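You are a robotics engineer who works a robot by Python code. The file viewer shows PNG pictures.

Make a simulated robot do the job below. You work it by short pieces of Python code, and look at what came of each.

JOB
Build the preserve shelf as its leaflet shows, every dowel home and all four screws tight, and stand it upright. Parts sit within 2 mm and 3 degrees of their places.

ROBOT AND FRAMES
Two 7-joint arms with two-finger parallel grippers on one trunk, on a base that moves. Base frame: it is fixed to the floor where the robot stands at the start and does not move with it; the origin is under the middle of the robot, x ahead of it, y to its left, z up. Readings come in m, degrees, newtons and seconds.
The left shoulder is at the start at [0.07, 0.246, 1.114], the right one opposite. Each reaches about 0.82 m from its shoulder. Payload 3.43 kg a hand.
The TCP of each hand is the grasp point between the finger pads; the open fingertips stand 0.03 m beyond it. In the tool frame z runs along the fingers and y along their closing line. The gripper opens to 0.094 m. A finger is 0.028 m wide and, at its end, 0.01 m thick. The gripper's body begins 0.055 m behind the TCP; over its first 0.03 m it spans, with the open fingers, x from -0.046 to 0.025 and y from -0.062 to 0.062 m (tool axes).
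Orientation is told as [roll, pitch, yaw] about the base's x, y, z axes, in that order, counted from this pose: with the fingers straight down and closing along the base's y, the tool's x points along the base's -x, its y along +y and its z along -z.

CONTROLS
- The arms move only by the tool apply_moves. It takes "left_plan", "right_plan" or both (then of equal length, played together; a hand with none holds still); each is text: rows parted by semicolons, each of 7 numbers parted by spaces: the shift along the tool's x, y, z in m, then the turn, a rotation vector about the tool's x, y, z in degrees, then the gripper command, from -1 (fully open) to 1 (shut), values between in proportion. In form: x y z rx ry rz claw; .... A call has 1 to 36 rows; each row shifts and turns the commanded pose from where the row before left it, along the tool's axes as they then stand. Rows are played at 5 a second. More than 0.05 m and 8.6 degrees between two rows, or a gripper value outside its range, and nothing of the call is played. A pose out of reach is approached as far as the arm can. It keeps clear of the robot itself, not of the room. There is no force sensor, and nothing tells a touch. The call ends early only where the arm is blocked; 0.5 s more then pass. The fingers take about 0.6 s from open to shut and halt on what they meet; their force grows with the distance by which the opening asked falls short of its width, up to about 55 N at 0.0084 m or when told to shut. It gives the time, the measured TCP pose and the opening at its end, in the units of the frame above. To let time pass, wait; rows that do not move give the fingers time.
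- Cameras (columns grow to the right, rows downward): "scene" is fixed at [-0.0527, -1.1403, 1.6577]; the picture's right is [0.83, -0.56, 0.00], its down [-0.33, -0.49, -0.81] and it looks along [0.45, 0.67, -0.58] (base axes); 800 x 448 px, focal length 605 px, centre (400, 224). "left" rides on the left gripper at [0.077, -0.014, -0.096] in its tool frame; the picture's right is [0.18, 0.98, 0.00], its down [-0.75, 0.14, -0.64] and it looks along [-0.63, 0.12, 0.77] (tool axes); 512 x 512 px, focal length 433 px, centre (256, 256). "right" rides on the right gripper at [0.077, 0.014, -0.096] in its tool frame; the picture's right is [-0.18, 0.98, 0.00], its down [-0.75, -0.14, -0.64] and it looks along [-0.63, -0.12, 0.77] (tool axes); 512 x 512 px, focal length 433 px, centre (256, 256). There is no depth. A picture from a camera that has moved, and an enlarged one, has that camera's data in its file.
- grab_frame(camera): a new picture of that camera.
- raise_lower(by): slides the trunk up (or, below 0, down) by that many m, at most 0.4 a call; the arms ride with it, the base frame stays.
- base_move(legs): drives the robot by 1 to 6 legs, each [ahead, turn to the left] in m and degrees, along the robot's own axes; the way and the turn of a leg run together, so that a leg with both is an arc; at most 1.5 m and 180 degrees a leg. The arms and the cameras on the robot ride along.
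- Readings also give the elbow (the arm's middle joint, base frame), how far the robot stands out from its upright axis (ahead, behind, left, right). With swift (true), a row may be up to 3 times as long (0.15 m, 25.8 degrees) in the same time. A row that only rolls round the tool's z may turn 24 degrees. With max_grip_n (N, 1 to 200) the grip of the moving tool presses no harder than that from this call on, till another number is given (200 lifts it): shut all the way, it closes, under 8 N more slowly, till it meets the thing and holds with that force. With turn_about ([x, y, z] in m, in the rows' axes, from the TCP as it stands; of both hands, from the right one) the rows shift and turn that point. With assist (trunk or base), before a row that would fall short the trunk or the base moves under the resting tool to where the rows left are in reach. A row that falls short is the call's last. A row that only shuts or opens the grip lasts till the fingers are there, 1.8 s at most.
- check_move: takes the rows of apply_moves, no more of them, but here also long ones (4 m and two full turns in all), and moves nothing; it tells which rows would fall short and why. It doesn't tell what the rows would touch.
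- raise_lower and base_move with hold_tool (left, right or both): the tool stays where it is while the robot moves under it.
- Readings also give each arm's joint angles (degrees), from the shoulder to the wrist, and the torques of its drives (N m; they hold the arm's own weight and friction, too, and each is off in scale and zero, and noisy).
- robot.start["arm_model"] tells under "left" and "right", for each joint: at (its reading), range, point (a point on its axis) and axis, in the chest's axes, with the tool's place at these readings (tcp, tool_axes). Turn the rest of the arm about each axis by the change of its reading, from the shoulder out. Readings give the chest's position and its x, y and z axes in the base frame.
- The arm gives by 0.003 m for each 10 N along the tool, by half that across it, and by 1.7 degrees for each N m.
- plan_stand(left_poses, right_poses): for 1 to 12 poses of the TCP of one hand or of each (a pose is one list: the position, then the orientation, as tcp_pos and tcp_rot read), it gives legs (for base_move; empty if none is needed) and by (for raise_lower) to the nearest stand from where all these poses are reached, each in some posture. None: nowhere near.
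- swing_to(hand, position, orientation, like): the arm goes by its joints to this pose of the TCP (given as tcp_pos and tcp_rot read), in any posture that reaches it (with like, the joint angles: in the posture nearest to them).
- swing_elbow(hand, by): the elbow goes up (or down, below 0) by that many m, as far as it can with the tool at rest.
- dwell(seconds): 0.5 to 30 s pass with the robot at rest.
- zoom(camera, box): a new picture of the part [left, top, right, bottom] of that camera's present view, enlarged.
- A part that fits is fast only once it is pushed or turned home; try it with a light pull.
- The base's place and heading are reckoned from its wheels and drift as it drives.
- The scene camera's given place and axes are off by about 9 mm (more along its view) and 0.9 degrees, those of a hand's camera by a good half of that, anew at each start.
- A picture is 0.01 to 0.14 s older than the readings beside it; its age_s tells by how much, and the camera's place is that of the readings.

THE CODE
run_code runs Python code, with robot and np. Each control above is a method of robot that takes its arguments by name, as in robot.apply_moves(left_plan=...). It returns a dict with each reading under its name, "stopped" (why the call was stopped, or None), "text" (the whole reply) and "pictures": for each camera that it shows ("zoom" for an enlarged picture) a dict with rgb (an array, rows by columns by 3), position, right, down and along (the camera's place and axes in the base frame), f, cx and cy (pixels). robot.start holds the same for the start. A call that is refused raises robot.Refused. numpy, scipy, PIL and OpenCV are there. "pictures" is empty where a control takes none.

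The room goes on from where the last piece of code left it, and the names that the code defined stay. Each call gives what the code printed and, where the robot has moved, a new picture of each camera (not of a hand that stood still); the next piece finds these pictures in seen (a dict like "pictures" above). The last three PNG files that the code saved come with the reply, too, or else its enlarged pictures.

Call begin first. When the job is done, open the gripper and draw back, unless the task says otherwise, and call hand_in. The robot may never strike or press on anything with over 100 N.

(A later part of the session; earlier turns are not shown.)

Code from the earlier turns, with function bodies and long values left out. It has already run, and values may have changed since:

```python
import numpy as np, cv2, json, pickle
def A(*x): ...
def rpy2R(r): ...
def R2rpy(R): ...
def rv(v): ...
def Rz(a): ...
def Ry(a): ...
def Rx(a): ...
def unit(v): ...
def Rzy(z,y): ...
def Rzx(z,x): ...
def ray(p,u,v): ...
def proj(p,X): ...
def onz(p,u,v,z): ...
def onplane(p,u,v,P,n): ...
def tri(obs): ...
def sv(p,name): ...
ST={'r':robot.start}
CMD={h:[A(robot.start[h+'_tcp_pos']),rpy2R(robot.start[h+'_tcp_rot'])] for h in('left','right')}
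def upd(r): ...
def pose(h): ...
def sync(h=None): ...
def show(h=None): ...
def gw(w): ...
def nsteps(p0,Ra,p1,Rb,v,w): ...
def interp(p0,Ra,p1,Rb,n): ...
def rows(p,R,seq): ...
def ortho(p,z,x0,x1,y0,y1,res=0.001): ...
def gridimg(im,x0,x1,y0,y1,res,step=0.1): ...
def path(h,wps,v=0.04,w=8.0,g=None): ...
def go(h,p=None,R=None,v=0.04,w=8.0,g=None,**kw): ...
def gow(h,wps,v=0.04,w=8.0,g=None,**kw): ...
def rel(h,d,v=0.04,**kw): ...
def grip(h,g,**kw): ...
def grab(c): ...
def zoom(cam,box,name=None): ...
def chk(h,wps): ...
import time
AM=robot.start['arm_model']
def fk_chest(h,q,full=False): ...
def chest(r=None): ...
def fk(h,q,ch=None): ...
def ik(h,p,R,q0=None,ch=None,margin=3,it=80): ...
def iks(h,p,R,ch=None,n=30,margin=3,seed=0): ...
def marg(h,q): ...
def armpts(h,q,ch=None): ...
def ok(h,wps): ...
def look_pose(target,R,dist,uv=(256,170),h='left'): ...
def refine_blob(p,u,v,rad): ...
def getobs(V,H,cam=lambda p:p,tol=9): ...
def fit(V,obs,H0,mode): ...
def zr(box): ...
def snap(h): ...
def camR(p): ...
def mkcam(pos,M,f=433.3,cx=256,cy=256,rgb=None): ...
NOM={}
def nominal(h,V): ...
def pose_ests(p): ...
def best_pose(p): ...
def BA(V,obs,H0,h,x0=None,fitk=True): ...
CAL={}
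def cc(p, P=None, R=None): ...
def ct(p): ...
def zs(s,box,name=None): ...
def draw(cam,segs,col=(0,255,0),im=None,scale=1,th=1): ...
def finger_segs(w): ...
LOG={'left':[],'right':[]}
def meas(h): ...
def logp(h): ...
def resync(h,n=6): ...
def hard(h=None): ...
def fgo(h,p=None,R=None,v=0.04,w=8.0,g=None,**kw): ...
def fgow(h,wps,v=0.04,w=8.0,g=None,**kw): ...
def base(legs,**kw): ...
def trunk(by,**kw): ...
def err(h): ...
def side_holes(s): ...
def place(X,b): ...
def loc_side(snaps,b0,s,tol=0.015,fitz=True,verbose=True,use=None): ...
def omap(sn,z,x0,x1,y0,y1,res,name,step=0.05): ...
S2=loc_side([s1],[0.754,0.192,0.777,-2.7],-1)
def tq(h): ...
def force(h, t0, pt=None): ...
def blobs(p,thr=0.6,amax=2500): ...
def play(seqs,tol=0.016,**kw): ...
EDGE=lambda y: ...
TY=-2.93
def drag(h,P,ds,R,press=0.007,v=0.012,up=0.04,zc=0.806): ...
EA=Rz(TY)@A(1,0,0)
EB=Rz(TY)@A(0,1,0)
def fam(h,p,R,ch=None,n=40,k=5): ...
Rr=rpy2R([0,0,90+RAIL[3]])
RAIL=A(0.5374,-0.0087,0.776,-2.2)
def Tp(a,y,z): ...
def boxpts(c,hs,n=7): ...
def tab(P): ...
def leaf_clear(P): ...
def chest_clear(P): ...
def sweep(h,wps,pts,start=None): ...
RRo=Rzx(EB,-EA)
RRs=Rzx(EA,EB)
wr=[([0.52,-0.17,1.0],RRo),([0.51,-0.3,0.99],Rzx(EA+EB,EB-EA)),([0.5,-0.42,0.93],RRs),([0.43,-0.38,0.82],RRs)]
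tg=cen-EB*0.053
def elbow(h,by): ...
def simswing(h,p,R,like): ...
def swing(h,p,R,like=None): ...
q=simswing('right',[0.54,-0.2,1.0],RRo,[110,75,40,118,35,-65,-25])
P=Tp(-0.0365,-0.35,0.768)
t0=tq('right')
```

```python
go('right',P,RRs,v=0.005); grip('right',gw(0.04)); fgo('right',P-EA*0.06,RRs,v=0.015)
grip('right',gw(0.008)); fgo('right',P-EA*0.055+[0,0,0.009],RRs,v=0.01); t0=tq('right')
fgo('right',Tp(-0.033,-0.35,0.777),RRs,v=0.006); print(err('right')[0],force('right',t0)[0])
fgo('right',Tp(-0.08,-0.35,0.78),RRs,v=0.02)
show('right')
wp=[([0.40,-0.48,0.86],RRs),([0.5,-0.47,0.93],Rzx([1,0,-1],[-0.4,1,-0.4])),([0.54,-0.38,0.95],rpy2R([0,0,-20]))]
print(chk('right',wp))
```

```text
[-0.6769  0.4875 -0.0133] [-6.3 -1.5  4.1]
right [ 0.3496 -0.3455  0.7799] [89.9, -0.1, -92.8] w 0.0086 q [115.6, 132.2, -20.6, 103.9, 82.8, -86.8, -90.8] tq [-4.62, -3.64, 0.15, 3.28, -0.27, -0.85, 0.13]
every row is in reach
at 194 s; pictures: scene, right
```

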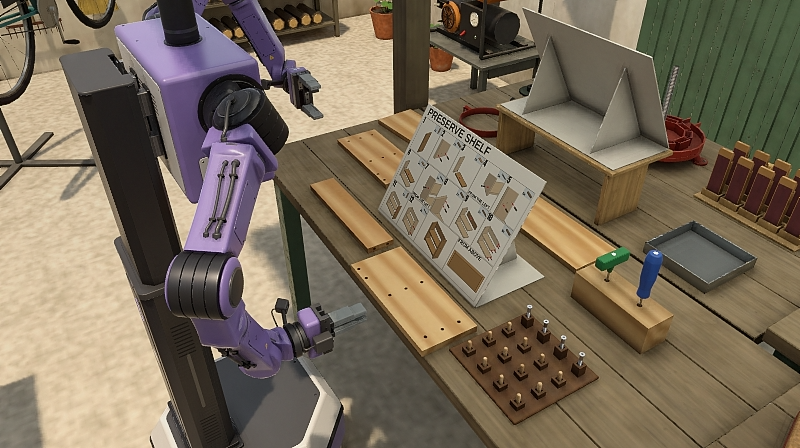

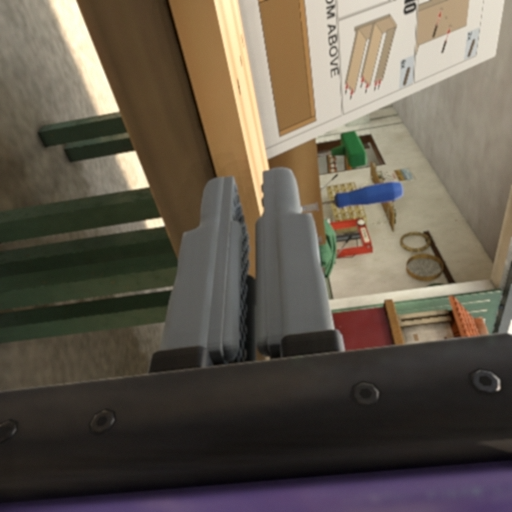

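```python
HAND=np.r_[boxpts([0,0,-0.012],[0.017,0.062,0.042],3),boxpts([-0.01,0,-0.09],[0.04,0.064,0.036],3),boxpts([0.085,0,-0.115],[0.03,0.035,0.03],3),boxpts([0,0,-0.19],[0.05,0.05,0.05],3)]
def clear(h,wps,pts=HAND):
    W=[pts@R.T+p for p,R,g in path(h,wps,0.015,4)]
    return min(leaf_clear(w) for w in W),min(w[:,2].min() for w in W)
fgow('right',wp,g=-1); show('right')
VR=[]
for rp,dist,T in [([0,10,0],0.27,[0.49,-0.4]),([0,25,0],0.24,[0.49,-0.4]),([0,10,45],0.27,[0.49,-0.38]),([0,10,90],0.27,[0.49,-0.36]),([20,10,90],0.24,[0.49,-0.38]),([0,10,130],0.27,[0.49,-0.36]),([0,25,90],0.2,[0.49,-0.42]),([-20,10,60],0.25,[0.49,-0.38]),([0,-10,60],0.27,[0.49,-0.38]),([-20,20,0],0.25,[0.49,-0.4]),([20,20,0],0.25,[0.49,-0.4]),([0,10,-45],0.27,[0.49,-0.38]),([0,10,-90],0.27,[0.49,-0.38]),([0,25,-90],0.22,[0.49,-0.4]),([-20,10,-90],0.25,[0.49,-0.38]),([0,10,-130],0.27,[0.49,-0.38]),([0,20,-60],0.33,[0.49,-0.36]),([0,35,0],0.25,[0.49,-0.4])]:
    R=rpy2R(rp); P=look_pose([*T,0.776],R,dist,h='right'); cl=clear('right',[(P,R)])
    if cl[0]>0.02 and cl[1]>0.8 and ok('right',[(P,R)]):
        fgo('right',P,R); VR.append(snap('right')); print(rp,P,len(blobs(VR[-1])),VR[-1]['q'])
    else: print('skip',rp,cl)
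```

```text
right [ 0.5395 -0.3798  0.9493] [-0.1, 0.1, -19.9] w 0.0939 q [18.7, 99.5, 147.8, 127.9, 63.2, 88.3, -152.2] tq [7.41, 9.01, 7.18, -0.48, 0.03, 0.03, 0.0]
[0, 10, 0] [ 0.4655 -0.3896  0.9236] 9 [  20.2  108.9  135.5  133.3   69.8   82.1 -172.6]
right hand would fall short: row 1 (row 1: joint 3, 7 at its end (1 is at the shoulder); short by 0.042 m and 13.0 degrees; another posture of the arm reaches the last pose; with assist the robot looks for a place from which the rows are in reach)
skip [0, 25, 0] (np.float64(0.09046558789438389), np.float64(0.8607415501994059))
right hand would fall short: row 1 (row 1: joint 3, 7 at its end (1 is at the shoulder); short by 0.002 m and 42.0 degrees; another posture of the arm reaches the last pose; with assist the robot looks for a place from which the rows are in reach)
skip [0, 10, 45] (np.float64(0.12383253139003729), np.float64(0.8911482703284782))
right hand would fall short: row 1 (row 1: joint 3, 7 at its end (1 is at the shoulder); short by 0.015 m and 87.0 degrees; another posture of the arm reaches the last pose; with assist the robot looks for a place from which the rows are in reach)
skip [0, 10, 90] (np.float64(0.10523048808196621), np.float64(0.8911482703284782))
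right hand would fall short: row 1 (row 1: joint 3, 7 at its end (1 is at the shoulder); short by 0.064 m and 86.0 degrees; another posture of the arm reaches the last pose; with assist the robot looks for a place from which the rows are in reach)
skip [20, 10, 90] (np.float64(0.053607901631738855), np.float64(0.8394267563627313))
right hand would fall short: row 1 (row 1: joint 3, 7 at its end (1 is at the shoulder); short by 0.032 m and 127.0 degrees; another posture of the arm reaches the last pose; with assist the robot looks for a place from which the rows are in reach)
skip [0, 10, 130] (np.float64(0.09284212952072386), np.float64(0.8911482703284782))
right hand would fall short: row 1 (row 1: joint 3, 7 at its end (1 is at the shoulder); short by 0.069 m and 88.0 degrees; another posture of the arm reaches the last pose; with assist the robot looks for a place from which the rows are in reach)
skip [0, 25, 90] (np.float64(0.062346721155025896), np.float64(0.8209644755377976))
right hand would fall short: row 1 (row 1: joint 3, 7 at its end (1 is at the shoulder); short by 0.034 m and 53.0 degrees; no clear posture reaches the last pose from here; it does with the base -0.1 m ahead and 0.0 to the left; it does with the tool turned by [-25.0, 13.0, -10.0] degrees about the base axes; with assist the robot looks for a place from which the rows are in reach)
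skip [-20, 10, 60] (np.float64(0.13366055066485158), np.float64(0.8428791375458188))
right hand would fall short: row 1 (row 1: joint 3, 7 at its end (1 is at the shoulder); short by 0.053 m and 59.0 degrees; another posture of the arm reaches the last pose; with assist the robot looks for a place from which the rows are in reach)
skip [0, -10, 60] (np.float64(0.12400293718198653), np.float64(0.8738734749660917))
right hand would fall short: row 1 (row 1: joint 3, 7 at its end (1 is at the shoulder); short by 0.034 m and 14.0 degrees; another posture of the arm reaches the last pose; with assist the robot looks for a place from which the rows are in reach)
skip [-20, 20, 0] (np.float64(0.11256682800590173), np.float64(0.8439330209401932))
right hand would fall short: row 1 (row 1: joint 3, 7 at its end (1 is at the shoulder); short by 0.052 m and 21.0 degrees; another posture of the arm reaches the last pose; with assist the robot looks for a place from which the rows are in reach)
skip [20, 20, 0] (np.float64(0.1031870105971322), np.float64(0.8494630885270894))
[0, 10, -45] [ 0.4801 -0.3553  0.9236] 6 [  33.8  102.8  125.3  133.6   70.    83.3 -127.1]
[0, 10, -90] [ 0.5004 -0.3555  0.9236] 6 [ 41.4 103.5 117.9 132.8  72.4  74.9 -81.5]
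[0, 25, -90] [ 0.4959 -0.4173  0.8752] 11 [  38.2  105.2  108.7  115.7  100.6   63.2 -111.5]
[-20, 10, -90] [ 0.5404 -0.3599  0.8945] 6 [  43.    79.6  120.9  109.8   59.3  111.4 -100.6]
[0, 10, -130] [ 0.5137 -0.3679  0.9236] 10 [ 43.2 105.7 115.2 133.9  69.   67.9 -38.2]
[0, 20, -60] [ 0.5003 -0.3461  0.9848] 7 [  50.7  100.3  119.9  127.5   81.1   95.9 -123.7]
right hand would fall short: row 1 (row 1: joint 7 at its end (1 is at the shoulder); short by 0.026 m and 17.0 degrees; another posture of the arm reaches the last pose; with assist the robot looks for a place from which the rows are in reach)
skip [0, 35, 0] (np.float64(0.054281114267669), np.float64(0.8660546336761149))
at 210 s; pictures: scene, right
```

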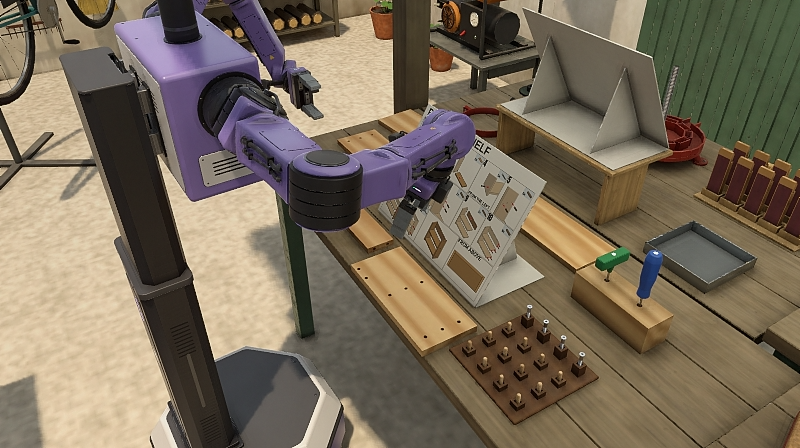

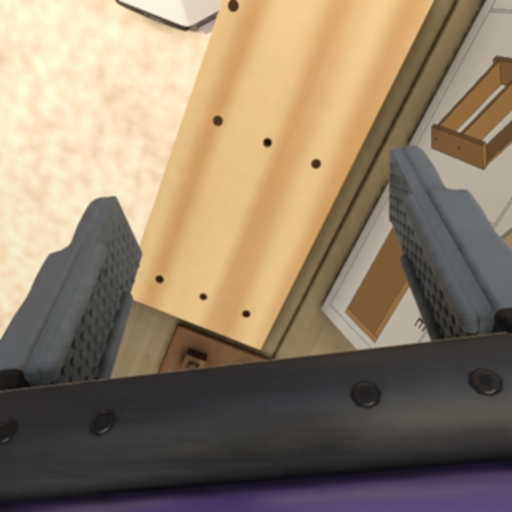

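```python
show('right')
fgo('right',[0.5,-0.5,1.0],rpy2R([0,0,-60])); show('right')
q=simswing('right',[0.5,-0.5,1.0],rpy2R([0,0,-30]),[130,50,20,115,-50,-70,0])
```

```text
right [ 0.5015 -0.3457  0.986 ] [0.0, 19.9, -60.2] w 0.0939 q [50.7, 100.3, 119.9, 127.5, 81.1, 95.9, -123.7] tq [6.44, 6.91, 7.17, -0.1, 0.36, 0.11, 0.02]
right [ 0.5002 -0.4999  0.9993] [0.2, 0.0, -60.0] w 0.0939 q [52.9, 114.7, 116.1, 121.0, 72.1, 89.6, -137.8] tq [3.57, 7.54, 7.69, -1.23, 0.0, 0.1, 0.09]
to [166.  22. -41. 121.  -3. -40.   6.] e 0.0001
  tcp [ 0.501 -0.5    1.   ] z [ 0.  0. -1.] wrist [ 0.5  -0.5   1.19] elbow [ 0.17 -0.52  1.27]
  tcp [ 0.584 -0.434  0.923] z [ 0.27  0.04 -0.96] wrist [ 0.53 -0.44  1.11] elbow [ 0.23 -0.54  1.21]
  tcp [ 0.651 -0.325  0.897] z [ 0.5   0.17 -0.85] wrist [ 0.56 -0.36  1.06] elbow [ 0.3  -0.53  1.19]
  tcp [ 0.664 -0.235  0.893] z [ 0.55  0.37 -0.75] wrist [ 0.56 -0.3   1.04] elbow [ 0.37 -0.51  1.22]
  tcp [ 0.634 -0.23   0.887] z [ 0.41  0.48 -0.78] wrist [ 0.56 -0.32  1.03] elbow [ 0.4  -0.47  1.29]
  tcp [ 0.586 -0.336  0.906] z [ 0.2   0.33 -0.92] wrist [ 0.55 -0.4   1.08] elbow [ 0.39 -0.43  1.37]
  tcp [ 0.5 -0.5  1. ] z [ 0. -0. -1.] wrist [ 0.5  -0.5   1.19] elbow [ 0.33 -0.37  1.45]
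at 211 s; pictures: scene, right
```

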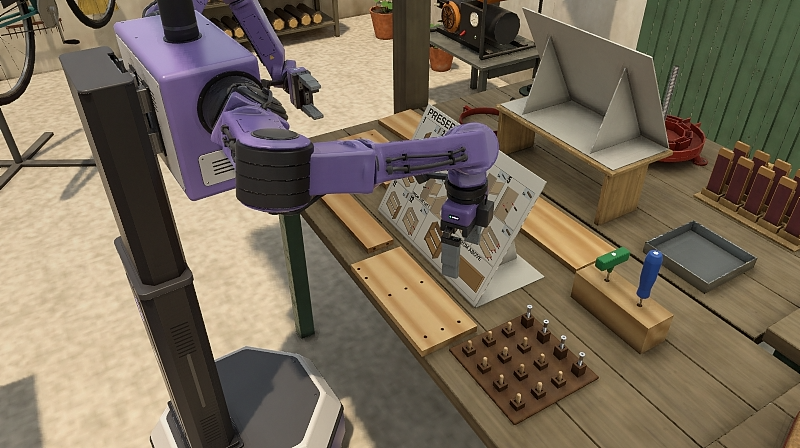

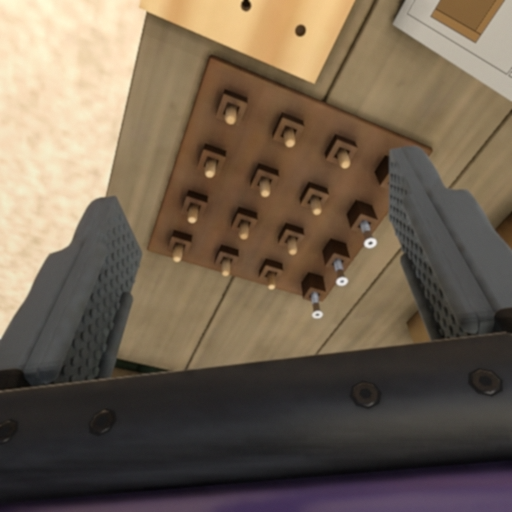

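```python
libA=r'''
def fkb(h,Q,ch=None):
    m=AM[h]; Q=np.atleast_2d(Q); n=len(Q); R=np.tile(np.eye(3),(n,1,1)); t=np.zeros((n,3)); pts=[]
    for i in range(7):
        a=unit(m['axis'][i]); c=A(m['point'][i]); pts.append(R@c+t)
        th=np.radians(Q[:,i]-m['at'][i])[:,None,None]; K=np.array([[0,-a[2],a[1]],[a[2],0,-a[0]],[-a[1],a[0],0]])
        M=np.eye(3)+np.sin(th)*K+(1-np.cos(th))*(K@K)
        t=np.einsum('nij,nj->ni',R,c-M@c)+t; R=R@M
    c,C=ch or chest()
    return c+(R@A(m['tcp'])+t)@C.T, C@R@A(m['tool_axes']).T, c+np.stack(pts,1)@C.T
HS=np.array([[0,.05,.015,.02],[0,-.05,.015,.02],[0,.05,-.025,.025],[0,-.05,-.025,.025],[-.01,.035,-.075,.042],[-.01,-.035,-.075,.042],[0,0,-.125,.052],[.088,0,-.112,.04],[0,0,-.19,.056]])
def spheres(h,Q,ch=None,extra=None):
    p,T,pts=fkb(h,Q,ch); hs=HS if extra is None else np.r_[HS,extra]
    S=[p[:,None]+np.einsum('nij,kj->nki',T,hs[:,:3])]; r=list(hs[:,3])
    for t in (0.0,0.25,0.5,0.75): S.append((pts[:,3]*(1-t)+pts[:,5]*t)[:,None]); r.append(0.068 if t==0 else 0.052)
    for t in (0.45,0.72): S.append((pts[:,1]*(1-t)+pts[:,3]*t)[:,None]); r.append(0.052)
    return np.concatenate(S,1),np.array(r)
def dbox(t,lo,hi):
    d=np.maximum(A(lo)-t,t-A(hi)); return np.linalg.norm(np.maximum(d,0),axis=-1)+np.minimum(d.max(-1),0)
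OBS={'table':([0,-1.6,0.70],[1.4,0.44,0.778]),'tray':([0.04,-0.73,0.7],[0.26,-0.51,0.82]),'tools':([0.35,-0.74,0.7],[0.46,-0.52,0.96]),
     'post':([0.48,0.41,0],[0.66,0.6,2.5]),'riser':([0.6,-0.4,0.7],[0.9,0.2,1.25]),'bench':([0,-1.6,0.7],[1.4,-0.95,1.0])}
def room_clear(S,r,skip=()):
    t=tab(S); a,b,z=t[...,0],t[...,1],t[...,2]; n=unit([-0.262,0,0.16])
    D={'leaflet':np.max([(a-0.156)*n[0]+(z-0.76)*n[2],z-1.028,b+0.008,-0.455-b,a-0.36],0)}
    for k,(lo,hi) in OBS.items(): D[k]=dbox(t,lo,hi)
    return {k:(v-r).min(-1) for k,v in D.items() if k not in skip}
def clearq(h,Q,ch=None,extra=None,other=True,detail=False,skip=()):
    S,r=spheres(h,Q,ch,extra); D=room_clear(S,r,skip); c,C=ch or chest(); t=(S-c)@C
    D['chest']=(dbox(t,[-0.03,-0.11,-0.2],[0.15,0.11,0.17])-r).min(-1)+0.02
    D['col']=np.minimum((dbox(t,[-0.18,-0.07,-1.2],[-0.04,0.07,0.2])-r).min(-1),(dbox(t,[-0.04,-0.06,0.1],[0.1,0.06,0.6])-r).min(-1))
    if other:
        o='left' if h=='right' else 'right'; So,ro=spheres(o,A(ST['r'][o+'_joint angles']))
        D['other']=(np.linalg.norm(S[:,:,None]-So[0][None,None],axis=-1)-r[:,None]-ro).min((1,2))
    if detail: return {k:round(float(v.min()),3) for k,v in D.items()}
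    return np.min(list(D.values()),0)
def jline(a,b,step=3): return a+np.linspace(0,1,int(np.abs(b-a).max()/step)+2)[:,None]*(b-a)
def jplan(h,q1,m=0.035,extra=None,n=4000,seed=0):
    q0=A(ST['r'][h+'_joint angles']); rg=A(AM[h]['range']); rs=np.random.RandomState(seed)
    m=min(m,clearq(h,q0,extra=extra)[0]-0.004,clearq(h,q1,extra=extra)[0]-0.004)
    def cost(W):
        Q=np.concatenate([jline(a,b) for a,b in zip(W,W[1:])]); c=clearq(h,Q,extra=extra).min(); p,T,pts=fkb(h,Q)
        return 30*max(0,m-c)+np.linalg.norm(np.diff(p,axis=0),axis=1).sum()+0.3*np.linalg.norm(np.diff(pts[:,3],axis=0),axis=1).sum()+0.0005*np.linalg.norm(np.diff(Q,axis=0),axis=1).sum(),c
    W=list(q0+np.linspace(0,1,6)[:,None]*(q1-q0)); best,c=cost(W)
    for k in range(n):
        V=[w.copy() for w in W]; d=rs.randn(7)*rs.choice([3,10,25])*(rs.rand(7)<0.5); i=rs.randint(1,5); j=rs.randint(i,5)
        for t in range(i,j+1): V[t]=np.clip(V[t]+d,rg[:,0]+8,rg[:,1]-8)
        b,cc_=cost(V)
        if b<best: W,best,c=V,b,cc_
    Q=np.concatenate([jline(a,b) for a,b in zip(W,W[1:])]); p=fkb(h,Q)[0]
    print('plan clear',round(c,3),'want',round(m,3),'tcp box',p.min(0).round(2),p.max(0).round(2)); return W,c>=m-0.003
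def swing(h,p,R,like=None,quiet=False):
    kw={} if like is None else dict(like=[float(x) for x in like])
    r=upd(robot.swing_to(hand=h,position=[float(x) for x in p],orientation=[float(x) for x in R2rpy(R)],**kw))
    CMD[h]=[A(p),R.copy()]; LOG[h]=[]; logp(h)
    if not quiet: print(h,'q',r[h+'_joint angles'],'elbow',r[h+'_elbow'],err(h))
    if r.get('stopped'): raise RuntimeError('swing stopped')
    return r
def jrun(h,W,step=50):
    for a,b in zip(W,W[1:]):
        for q in jline(a,b,step)[1:]:
            p,R=fk(h,q); r=swing(h,p,R,q,True); d=np.abs(A(r[h+'_joint angles'])-q).max()
            if d>25: print('posture differs',np.round(q),r[h+'_joint angles']); raise RuntimeError('posture')
    print(h,'q',r[h+'_joint angles'])
def jgo(h,p,R,like,m=0.035,extra=None,n=2500):
    q1,e=ik(h,p,R,like,margin=8); print('goal',np.round(q1),round(e,4),clearq(h,q1,extra=extra,detail=True))
    if e>1e-3: raise RuntimeError('no ik')
    W,good=jplan(h,q1,m,extra,n)
    if not good: raise RuntimeError('no clear plan')
    jrun(h,W); go(h,p,R); logp(h)
'''
open('libA.py','w').write(libA); exec(libA)
t=time.time(); q1,e=ik('right',[0.5,-0.45,0.95],rpy2R([0,0,0]),[140,40,0,120,-50,-50,0],margin=8); print(q1,e)
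W,good=jplan('right',q1,n=2500); print(np.round(W),good,time.time()-t)
```

```text
[162.      26.9509 -33.3445 127.1896 -19.4716 -28.8459  -8.7609] 6.301202667815693e-05
plan clear 0.035 want 0.035 tcp box [ 0.5  -0.5   0.88] [ 0.57 -0.37  1.  ]
[[  53.  115.  116.  121.   72.   90. -138.]
 [  82.   98.   83.  125.   50.  100. -126.]
 [ 112.   86.   46.  127.   36.  102. -109.]
 [ 138.   71.    7.  136.   22.   82. -103.]
 [ 156.   55.  -22.  136.   15.   35.  -72.]
 [ 162.   27.  -33.  127.  -19.  -29.   -9.]] True 13.055539608001709
at 211 s; pictures: none, as the robot has not moved
```

```python
jrun('right',W)
for rp,dist,T in [([0,25,0],0.24,[0.49,-0.4]),([0,10,45],0.27,[0.49,-0.38]),([0,10,90],0.27,[0.49,-0.36]),([20,10,90],0.24,[0.49,-0.38]),([0,10,130],0.27,[0.49,-0.36]),([0,25,90],0.2,[0.49,-0.42]),([0,10,60],0.2,[0.5,-0.4]),([0,-10,60],0.27,[0.49,-0.38]),([-20,20,0],0.25,[0.49,-0.4]),([20,20,0],0.25,[0.49,-0.4]),([0,35,0],0.25,[0.49,-0.4]),([0,20,20],0.32,[0.49,-0.38]),([0,15,-30],0.2,[0.49,-0.4]),([-25,10,-70],0.25,[0.49,-0.4]),([0,-10,-80],0.25,[0.49,-0.4])]:
    R=rpy2R(rp); P=look_pose([*T,0.776],R,dist,h='right'); cl=clear('right',[(P,R)])
    if cl[0]>0.02 and cl[1]>0.8 and chk('right',[(P,R)]).startswith('every'):
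        fgo('right',P,R); VR.append(snap('right')); print(rp,P,len(blobs(VR[-1])),VR[-1]['q'])
    else: print('skip',rp,cl)
```

```text
posture differs [ 112.   86.   46.  127.   36.  102. -109.] [85.2, 86.8, 71.9, 126.7, 34.3, 102.1, -109.2]
Traceback (most recent call last):
  File "code54", line 2, in <module>
    jrun('right',W)
    ~~~~^^^^^^^^^^^
RuntimeError: posture
at 215 s; pictures: scene, right
```

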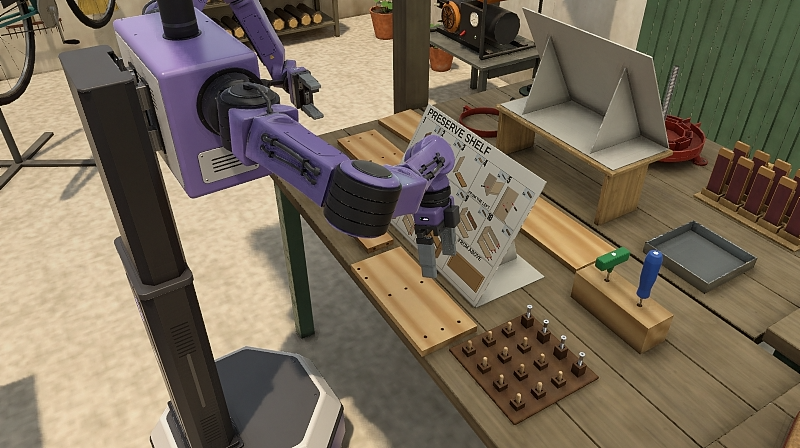

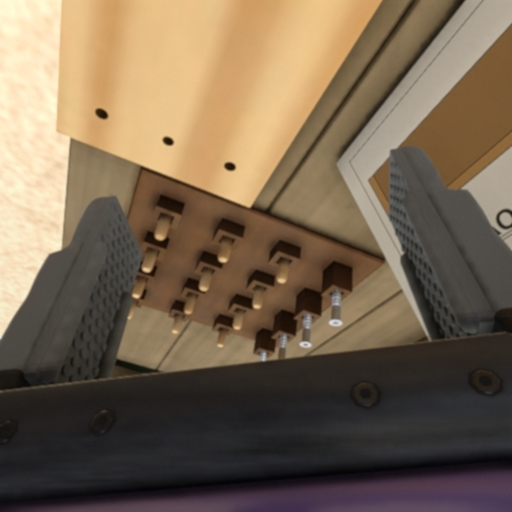

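```python
libB=r'''
def jrun(h,W,step=50,extra=None):
    for b in W[1:]:
        a=A(ST['r'][h+'_joint angles'])
        for q in jline(a,b,step)[1:]:
            c=clearq(h,jline(A(ST['r'][h+'_joint angles']),q),extra=extra).min()
            if c<0.012: raise RuntimeError('not clear %.3f'%c)
            p,R=fk(h,q); r=swing(h,p,R,q,True); d=np.abs(A(r[h+'_joint angles'])-q).max()
            if d>25: print('posture differs',np.round(q),r[h+'_joint angles'])
    print(h,'q',r[h+'_joint angles'])
'''
open('libB.py','w').write(libB); exec(libB)
jrun('right',W[2:])
for rp,dist,T in [([0,25,0],0.24,[0.49,-0.4]),([0,10,45],0.27,[0.49,-0.38]),([0,10,90],0.27,[0.49,-0.36]),([20,10,90],0.24,[0.49,-0.38]),([0,10,130],0.27,[0.49,-0.36]),([0,25,90],0.2,[0.49,-0.42]),([0,10,60],0.2,[0.5,-0.4]),([0,-10,60],0.27,[0.49,-0.38]),([-20,20,0],0.25,[0.49,-0.4]),([20,20,0],0.25,[0.49,-0.4]),([0,35,0],0.25,[0.49,-0.4]),([0,20,20],0.32,[0.49,-0.38]),([0,15,-30],0.2,[0.49,-0.4]),([-25,10,-70],0.25,[0.49,-0.4]),([0,-10,-80],0.25,[0.49,-0.4])]:
    R=rpy2R(rp); P=look_pose([*T,0.776],R,dist,h='right'); cl=clear('right',[(P,R)])
    if cl[0]>0.02 and cl[1]>0.8 and chk('right',[(P,R)]).startswith('every'):
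        fgo('right',P,R); VR.append(snap('right')); print(rp,P,len(blobs(VR[-1])),VR[-1]['q'])
    else: print('skip',rp,cl)
```

```text
posture differs [ 138.   71.    7.  136.   22.   82. -103.] [108.9, 83.2, 37.6, 134.3, 13.1, 90.6, -114.4]
posture differs [133.  69.   8. 135.  14.  63. -93.] [106.5, 84.1, 37.4, 135.2, 10.8, 71.7, -110.3]
posture differs [156.  55. -22. 136.  15.  35. -72.] [107.6, 105.8, 42.7, 136.1, 23.0, 63.6, -133.3]
right q [162.0, 27.3, -33.2, 127.2, -20.4, -28.6, -7.9]
[0, 25, 0] [ 0.5062 -0.3923  0.8951] 5 [133.8  21.5 -13.4 112.   -7.9 -50.7   8.3]
[0, 10, 45] [ 0.4653 -0.3899  0.9236] 6 [153.2  19.1 -22.1 136.7 -41.5 -24.  -21.1]
[0, 10, 90] [ 0.4796 -0.3845  0.9236] 5 [153.1  17.4 -20.2 139.5 -67.4 -17.6 -41.1]
[20, 10, 90] [ 0.522  -0.3959  0.891 ] 7 [138.4  29.9  -6.3 115.2 -35.6 -54.5 -52.4]
[0, 10, 130] [ 0.4978 -0.3854  0.9236] 8 [161.5  30.8 -22.1 140.  -85.7 -25.5 -67.5]
[0, 25, 90] [ 0.4859 -0.4016  0.8553] 9 [135.4  30.8  -7.5 133.2 -99.6 -47.5   6.2]
[0, 10, 60] [ 0.4951 -0.4004  0.8574] 5 [143.9  41.7 -12.9 127.4 -77.6 -38.2  -2. ]
[0, -10, 60] [ 0.4442 -0.4384  0.9064] 9 [169.8  37.8 -47.  133.1 -21.2 -19.8 -84.8]
skip [-20, 20, 0] (np.float64(0.11256678968330869), np.float64(0.8439330060979101))
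[20, 20, 0] [ 0.4928 -0.4342  0.9017] 8 [137.9  27.7 -28.4 107.2  21.8 -60.5 -23.5]
[0, 35, 0] [ 0.5278 -0.3914  0.9004] 7 [125.6   5.  -19.8 101.8  21.1 -68.4  -2.7]
[0, 20, 20] [ 0.4797 -0.3678  0.9749] 11 [153.5  -0.9 -19.5 130.8   7.4 -46.6 -22.4]
[0, 15, -30] [ 0.4958 -0.3986  0.8573] 3 [132.   16.8 -23.7 117.4  24.2 -33.3  -5. ]
[-25, 10, -70] [ 0.5393 -0.3598  0.8897] 7 [124.   -9.  -24.8 107.   41.3 -60.5  49.4]
[0, -10, -80] [ 0.4878 -0.3382  0.8907] 17 [142.5  -1.6 -13.  140.3  45.6   0.6  25. ]
at 250 s; pictures: scene, right
```

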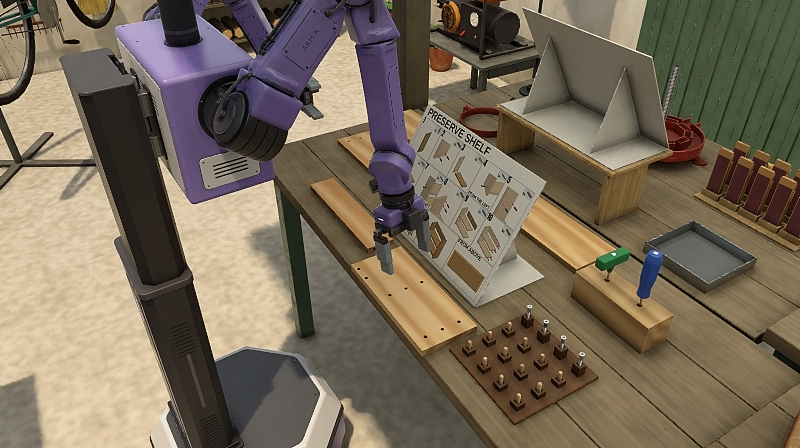

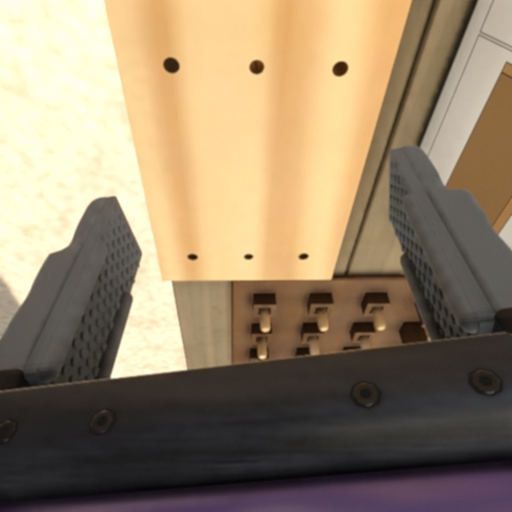

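```python
nominal('right',VR); CAL['right']=NOM['right']; print(NOM['right'][0])
b=loc_side(VR[-1:],[0.492,-0.353,0.776,177],1,fitz=False)
Hs=place(side_holes(1),b)
def getobs2(V,H,tol):
    obs=[]
    for i,p in enumerate(V):
        cam=cc(p)
        for u,v,ar in blobs(p):
            c=refine_blob(p,u,v,np.sqrt(ar/np.pi))
            if c is None: continue
            d=np.linalg.norm(H-onz(cam,*c,H[0,2]),axis=1)
            if d.min()<tol: obs.append((i,d.argmin(),*c))
    return np.array(obs)
obs=getobs2(VR,Hs,0.016); print(np.bincount(obs[:,1].astype(int)))
c,M,H2=BA(VR,obs,Hs,'right',fitk=False); CAL['right']=(c,M)
obs=getobs2(VR,H2,0.003); print(np.bincount(obs[:,1].astype(int)))
c,M,H2=BA(VR,obs,H2,'right',fitk=False); CAL['right']=(c,M); print(c); print(H2)
S1=loc_side(VR,b,1); print((H2-S1[:3])@Rz(S1[3]))
pickle.dump((CAL,NOM),open('cal.pkl','wb'))
s=VR[-1]; sv(draw(ct(s),finger_segs(0.094),scale=2),'a.png')
```

```text
[ 0.0764  0.0142 -0.0967]
side [  0.491   -0.3586   0.776  177.1539] n 3 rms 0.94
[13 15 14 20 21 18  2  2]
cam [ 9.6945  1.315  -5.9891 -0.1594  0.2645  0.2347 -0.     -0.    ] 
 sd [0.4228 0.3327 0.7681 0.0483 0.083  0.1321 0.001  0.001 ] rms px 0.0622107296378991 pose dev [0.4921 0.3621 0.2362 0.0124 0.0103 0.0408]
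[13 15 14 20 21 18  2  2]
cam [ 9.6946  1.3152 -5.9894 -0.1594  0.2645  0.2347 -0.     -0.    ] 
 sd [0.4228 0.3327 0.7681 0.0483 0.083  0.1321 0.001  0.001 ] rms px 0.062210620299809345 pose dev [0.492  0.3621 0.2362 0.0124 0.0103 0.0408]
[ 0.0861  0.0155 -0.1027]
[[ 0.5258 -0.476   0.7764]
 [ 0.4859 -0.4739  0.7764]
 [ 0.4458 -0.4719  0.7763]
 [ 0.5331 -0.336   0.7764]
 [ 0.4931 -0.3339  0.7765]
 [ 0.453  -0.3318  0.7764]
 [ 0.4397 -0.2565  0.7757]
 [ 0.4415 -0.2203  0.7754]]
side [  0.4921  -0.352    0.7765 177.0142] n 105 rms 0.86
[[-0.0402  0.1221 -0.0001]
 [-0.0002  0.1221 -0.0002]
 [ 0.0399  0.1222 -0.0002]
 [-0.0401 -0.0181 -0.0001]
 [-0.0001 -0.0181 -0.0001]
 [ 0.0401 -0.0181 -0.0001]
 [ 0.0573 -0.0926 -0.0009]
 [ 0.0573 -0.1289 -0.0011]]
at 250 s; pictures: a.png
```

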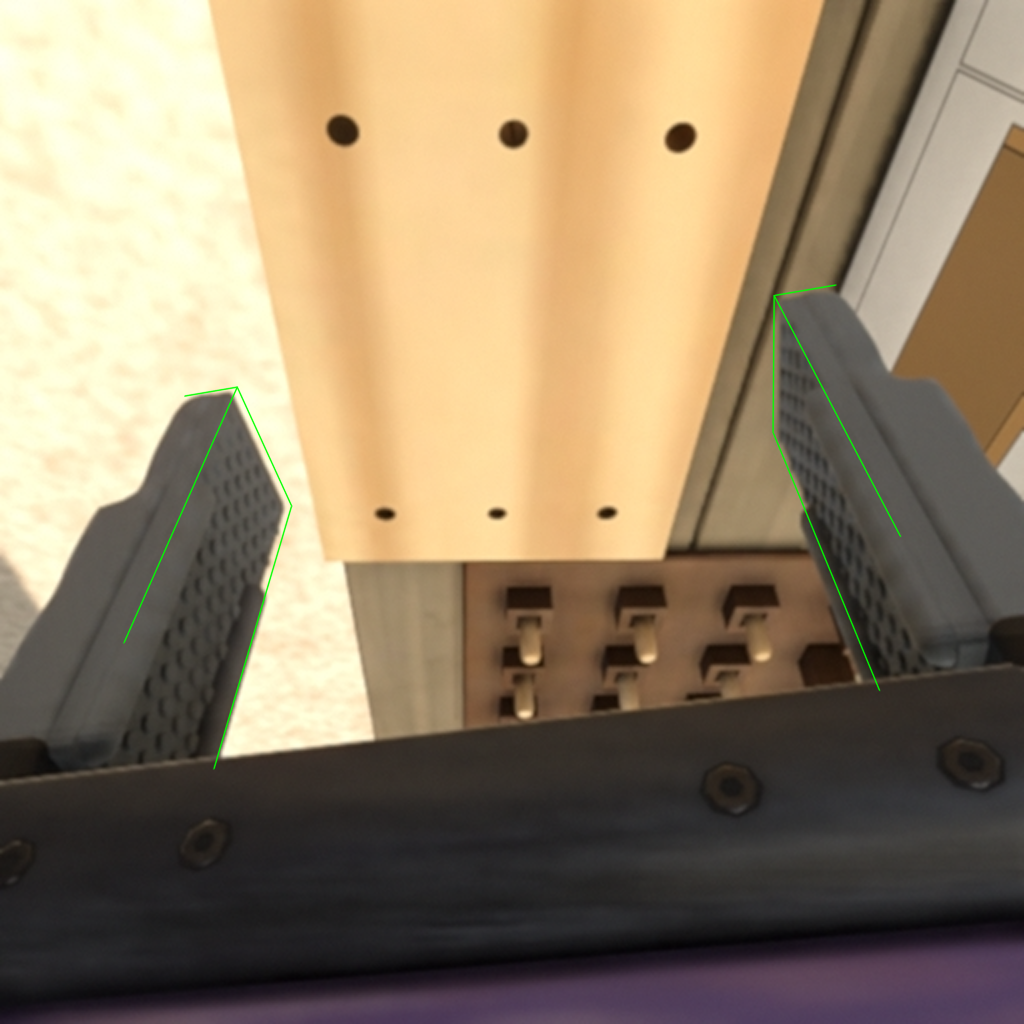

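```python
d=Rz(RAIL[3])@A(0,1,0); g0=A(RAIL[0],RAIL[1],0.792)-d*0.085
wp=[([0.53,-0.3,0.9],rpy2R([0,0,0])),([0.53,-0.2,0.87],Rr),(g0+[0,0,0.045],Rr),(g0,Rr)]
print(chk('right',wp))
fgow('right',wp[:3],g=gw(0.088)); resync('right',3); fgo('right',g0,Rr,v=0.008)
grip('right',1,max_grip_n=200); go('right'); print(ST['r']['right_width'],err('right'))
go('right',g0+[0,0,0.03],Rr,v=0.006)
zoom('scene',[290,150,470,290],'a.png')
```

```text
every row is in reach
resync right [-0.2051  0.8472 -0.5369] [-0.0228 -0.0023 -0.1448]
0.0697 (array([-0.0722,  0.3209, -0.3455]), array([0.0209, 0.1302, 0.3291]))
at 260 s; pictures: scene, right, a.png
```

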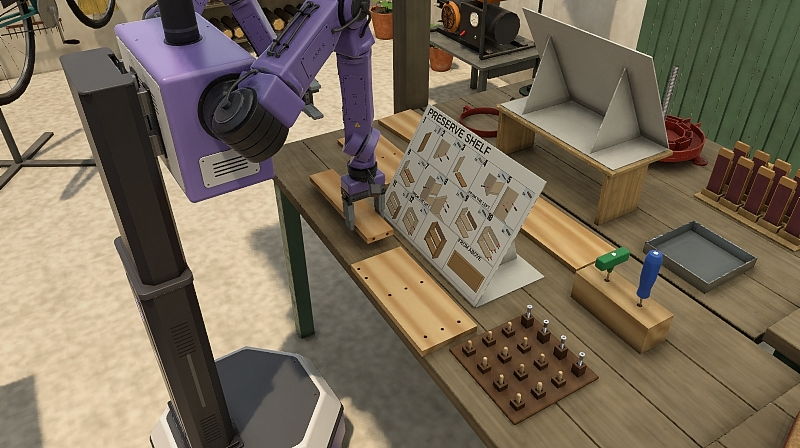

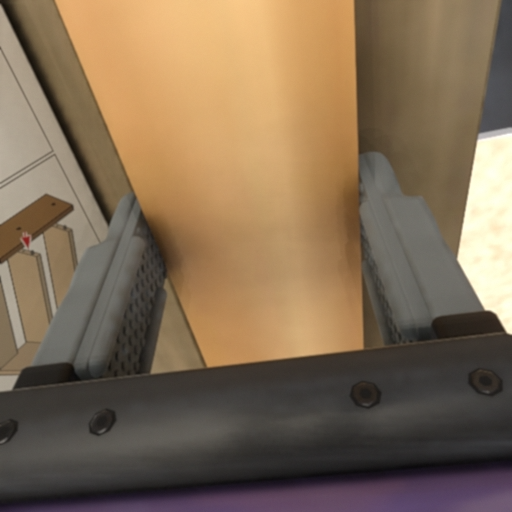

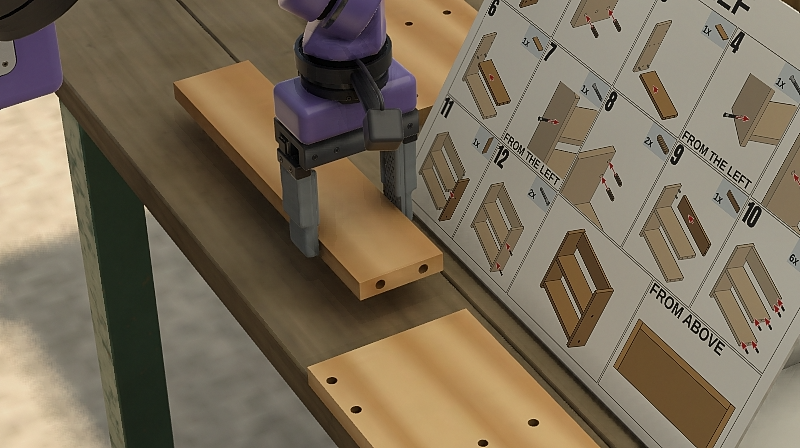

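```python
Rr2=rpy2R([0,0,90+TY]); g1=A(0.494,-0.35,0.8085)-EB*0.085
fgow('right',[(g0+[0,0,0.04],Rr),(g1+[0,0,0.022],Rr2)],v=0.02); t0=tq('right')
go('right',g1,Rr2,v=0.004); print(err('right'),force('right',t0)[0])
grip('right',gw(0.09)); rel('right',[0,0,0.06],v=0.02)
RAIL=A(0.494,-0.35,0.792,TY)
fgo('right',[0.52,-0.5,0.98],rpy2R([0,0,20]))
show()
wp=[([0.62,0.24,0.98],Rzx([0.3,-1,-1],[-1,-0.3,0])),([0.7,0.22,0.93],rpy2R([0,0,TY]))]
print(chk('left',wp))
```

```text
(array([ 0.2618, -2.3209,  0.283 ]), array([-0.0162, -0.1411,  0.0648])) [-1.8  1.6  3.2]
left [0.558  0.1927 1.0009] [-89.8, -0.1, -2.6] w 0.07 q [127.8, 42.1, -1.5, 111.8, -160.5, 92.5, 83.3] tq [10.72, -4.21, 5.31, -1.86, 0.55, 0.82, 0.01]
right [ 0.5199 -0.5001  0.9806] [0.2, 0.1, 20.0] w 0.0894 q [164.2, 27.4, -36.4, 117.2, -9.4, -40.7, -36.3] tq [8.18, -9.17, 1.41, -4.3, 0.01, 0.07, 0.12]
left hand would fall short: row 2 (row 2: the arm would meet the robot's body; short by 0.015 m and 8.0 degrees; another posture of the arm reaches the last pose; with assist the robot looks for a place from which the rows are in reach)
at 271 s; pictures: scene, right
```

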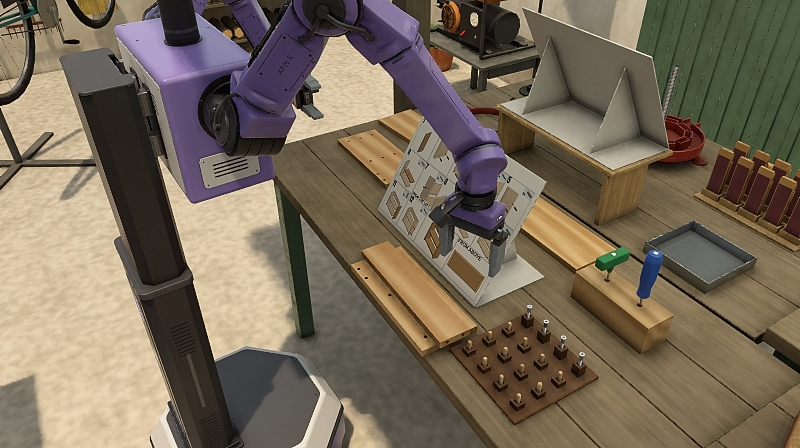

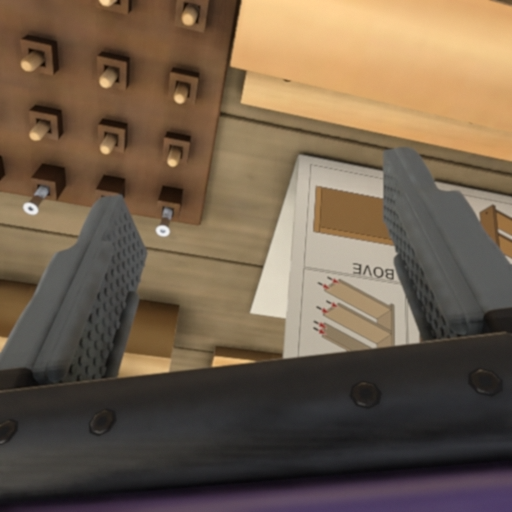

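```python
fgo('left',[0.56,0.3,1.03],None)
q1,e=ik('left',[0.6,0.3,1.02],rpy2R([0,0,0]),[130,30,20,110,-30,-70,50],margin=8); print(q1,e)
W,good=jplan('left',q1,m=0.08,n=2000); print(np.round(W),good)
if good: jrun('left',W)
```

```text
Traceback (most recent call last):
  File "code59", line 2, in <module>
    fgo('left',[0.56,0.3,1.03],None)
    ~~~^^^^^^^^^^^^^^^^^^^^^^^^^^^^^
RuntimeError: left hand would fall short: row 1 (row 1: joint 5 at its end (1 is at the shoulder); short by 0.056 m and 0.0 degrees; another posture of the arm reaches the last pose; with assist the robot looks for a place from which the rows are in reach)
at 271 s; pictures: scene
```

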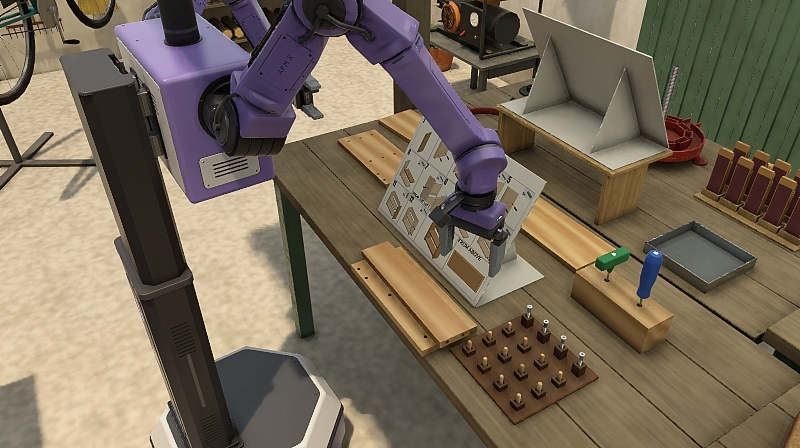

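```python
q1,e=ik('left',[0.6,0.3,1.02],rpy2R([0,0,0]),[130,30,20,110,-30,-70,50],margin=8); print(q1,e)
W,good=jplan('left',q1,m=0.08,n=2000); print(np.round(W),good)
if good: jrun('left',W)
```

```text
[158.467   43.0606  10.3703 121.0204 -38.7918 -65.4362  52.0126] 3.4093674324593905e-05
plan clear 0.137 want 0.08 tcp box [0.56 0.19 0.98] [0.62 0.3  1.02]
[[ 128.   42.   -2.  112. -160.   92.   83.]
 [ 141.   46.  -11.  124. -138.   66.   67.]
 [ 150.   45.   -8.  132. -109.   33.   60.]
 [ 153.   45.   -3.  133.  -91.   10.   50.]
 [ 160.   43.    4.  133.  -69.  -25.   53.]
 [ 158.   43.   10.  121.  -39.  -65.   52.]] True
left q [159.4, 39.9, 8.4, 121.1, -36.4, -62.9, 49.2]
at 277 s; pictures: scene, left
```

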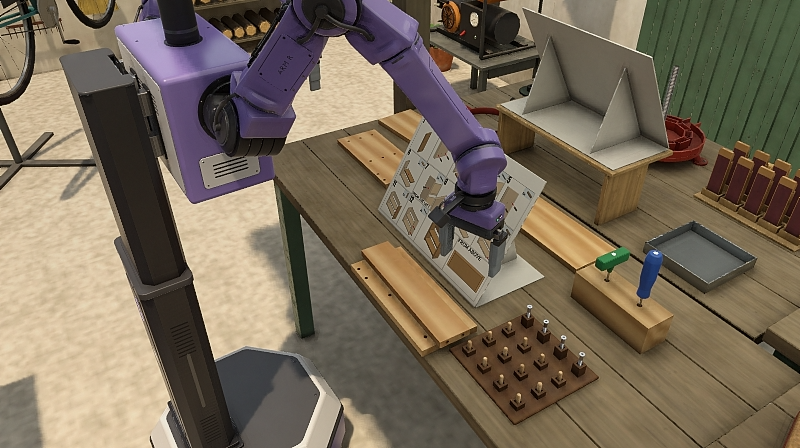

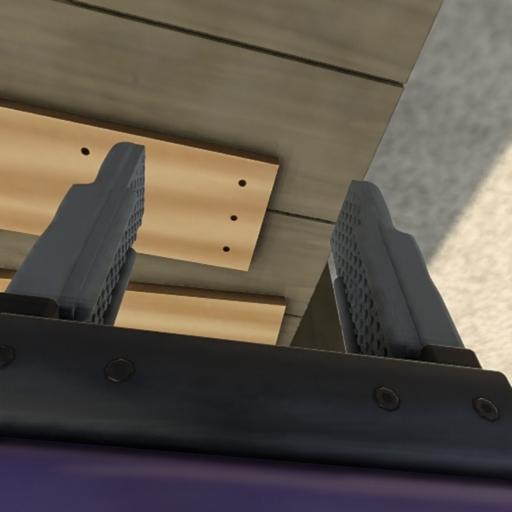

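```python
R=rpy2R([0,0,TY]); grip('left',-1)
fgo('left',[0.72,0.2,0.92],R); resync('left',2)
tgt=Tp(0.074,0.2,0)
P=A(S2[0],S2[1]); d1=tgt[:2]-P; print(d1)
print(chk('left',[([P[0],P[1],0.806],R),([tgt[0],tgt[1],0.806],R)]))
drag('left',P,[d1+[-0.003,0]],R,press=0.007)
fgo('left',[0.55,0.22,0.94],rpy2R([0,25,-10])); s1=snap('left')
S2=loc_side([s1],[tgt[0],tgt[1],0.7763,-2.9],-1,fitz=False); print(tab(S2[:3]))
```

```text
resync left [-0.3651 -1.0968  0.8072] [0.1697 0.0977 0.0177]
[-0.2214  0.0051]
every row is in reach
press [-1.5  2.1 13.5] [0.2378 0.8637 6.8492]
 drag [ 16.7 -13.7  31.6] [5.2905 0.674  7.3933]
side [ 0.536   0.1962  0.7763 -1.1593] n 5 rms 0.21
[0.0779 0.2005 0.7763]
at 291 s; pictures: scene, left
```

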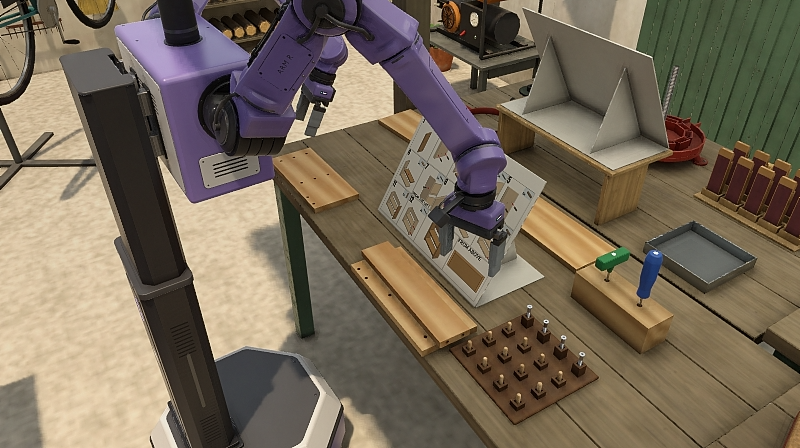

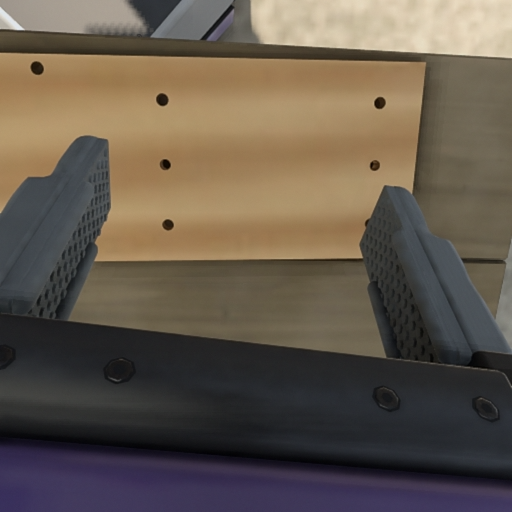

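```python
for y in (0.1,0.05,0.0,-0.04):
    print(y,chk('left',[([0.535,0.18,0.85],R),([0.535,0.18,0.806],R),(Tp(0.072,y,0.806),R)])[:90])
P=A(S2[0],S2[1]-0.05); e=Tp(0.072,0.045,0)
if ok('left',[([P[0],P[1],0.85],R),([P[0],P[1],0.806],R),([e[0],e[1],0.806],R)]):
    drag('left',P,[e[:2]-P],R)
    fgo('left',[0.56,0.14,0.94],rpy2R([0,20,-20])); s1=snap('left')
    S2=loc_side([s1],S2+[e[0]-P[0],e[1]-P[1],0,-1],-1,fitz=False); print(tab(S2[:3]))
```

```text
0.1 every row is in reach
0.05 every row is in reach
0.0 every row is in reach
-0.04 every row is in reach
press [-2.6  0.4 17.1] [0.2775 0.6665 6.7592]
 drag [-1.3 13.  16.9] [0.406  4.7535 7.2286]
side [ 0.523   0.0959  0.7763 -1.3304] n 6 rms 0.53
[0.07   0.0996 0.7763]
at 300 s; pictures: scene, left
```

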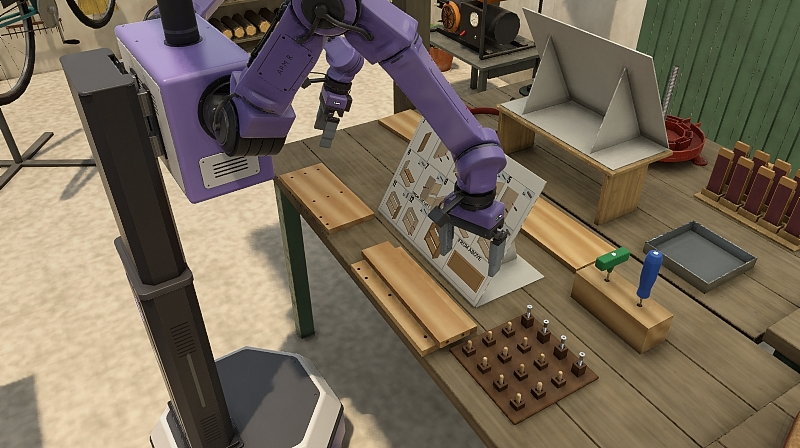

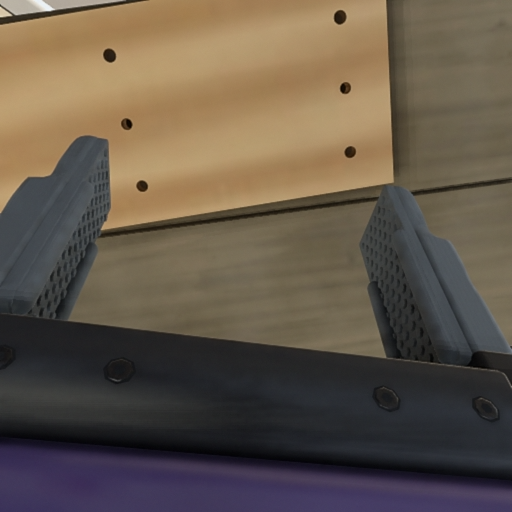

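```python
P=A(S2[0],S2[1]); e=Tp(0.075,-0.018,0)
if ok('left',[([P[0],P[1],0.85],R),([P[0],P[1],0.806],R),([e[0],e[1],0.806],R)]):
    drag('left',P,[e[:2]-P],R)
    fgo('left',[0.55,0.1,0.94],rpy2R([0,10,-60])); s1=snap('left')
    S2=loc_side([s1],S2+[e[0]-P[0],e[1]-P[1],0,0],-1,fitz=False); print(tab(S2[:3])); show()
```

```text
press [-2.6  0.5 15.3] [1.0898 1.631  5.9026]
 drag [ 0.3 15.1 14.9] [0.6767 4.4248 7.121 ]
side [ 0.5222 -0.0177  0.7763 -1.2743] n 4 rms 0.11
[ 0.075  -0.0139  0.7763]
left [0.5501 0.103  0.9393] [0.0, 9.5, -60.1] w 0.0941 q [122.7, 21.9, 46.9, 118.6, -49.1, -71.8, 36.8] tq [12.09, 0.86, 7.63, -3.24, 0.29, -0.24, -0.01]
right [ 0.5206 -0.5004  0.9799] [-0.1, 0.0, 20.1] w 0.0894 q [164.4, 27.3, -36.5, 117.4, -9.4, -40.6, -36.4] tq [8.17, -9.24, 1.61, -4.83, 0.02, 0.06, 0.07]
at 310 s; pictures: scene, left
```

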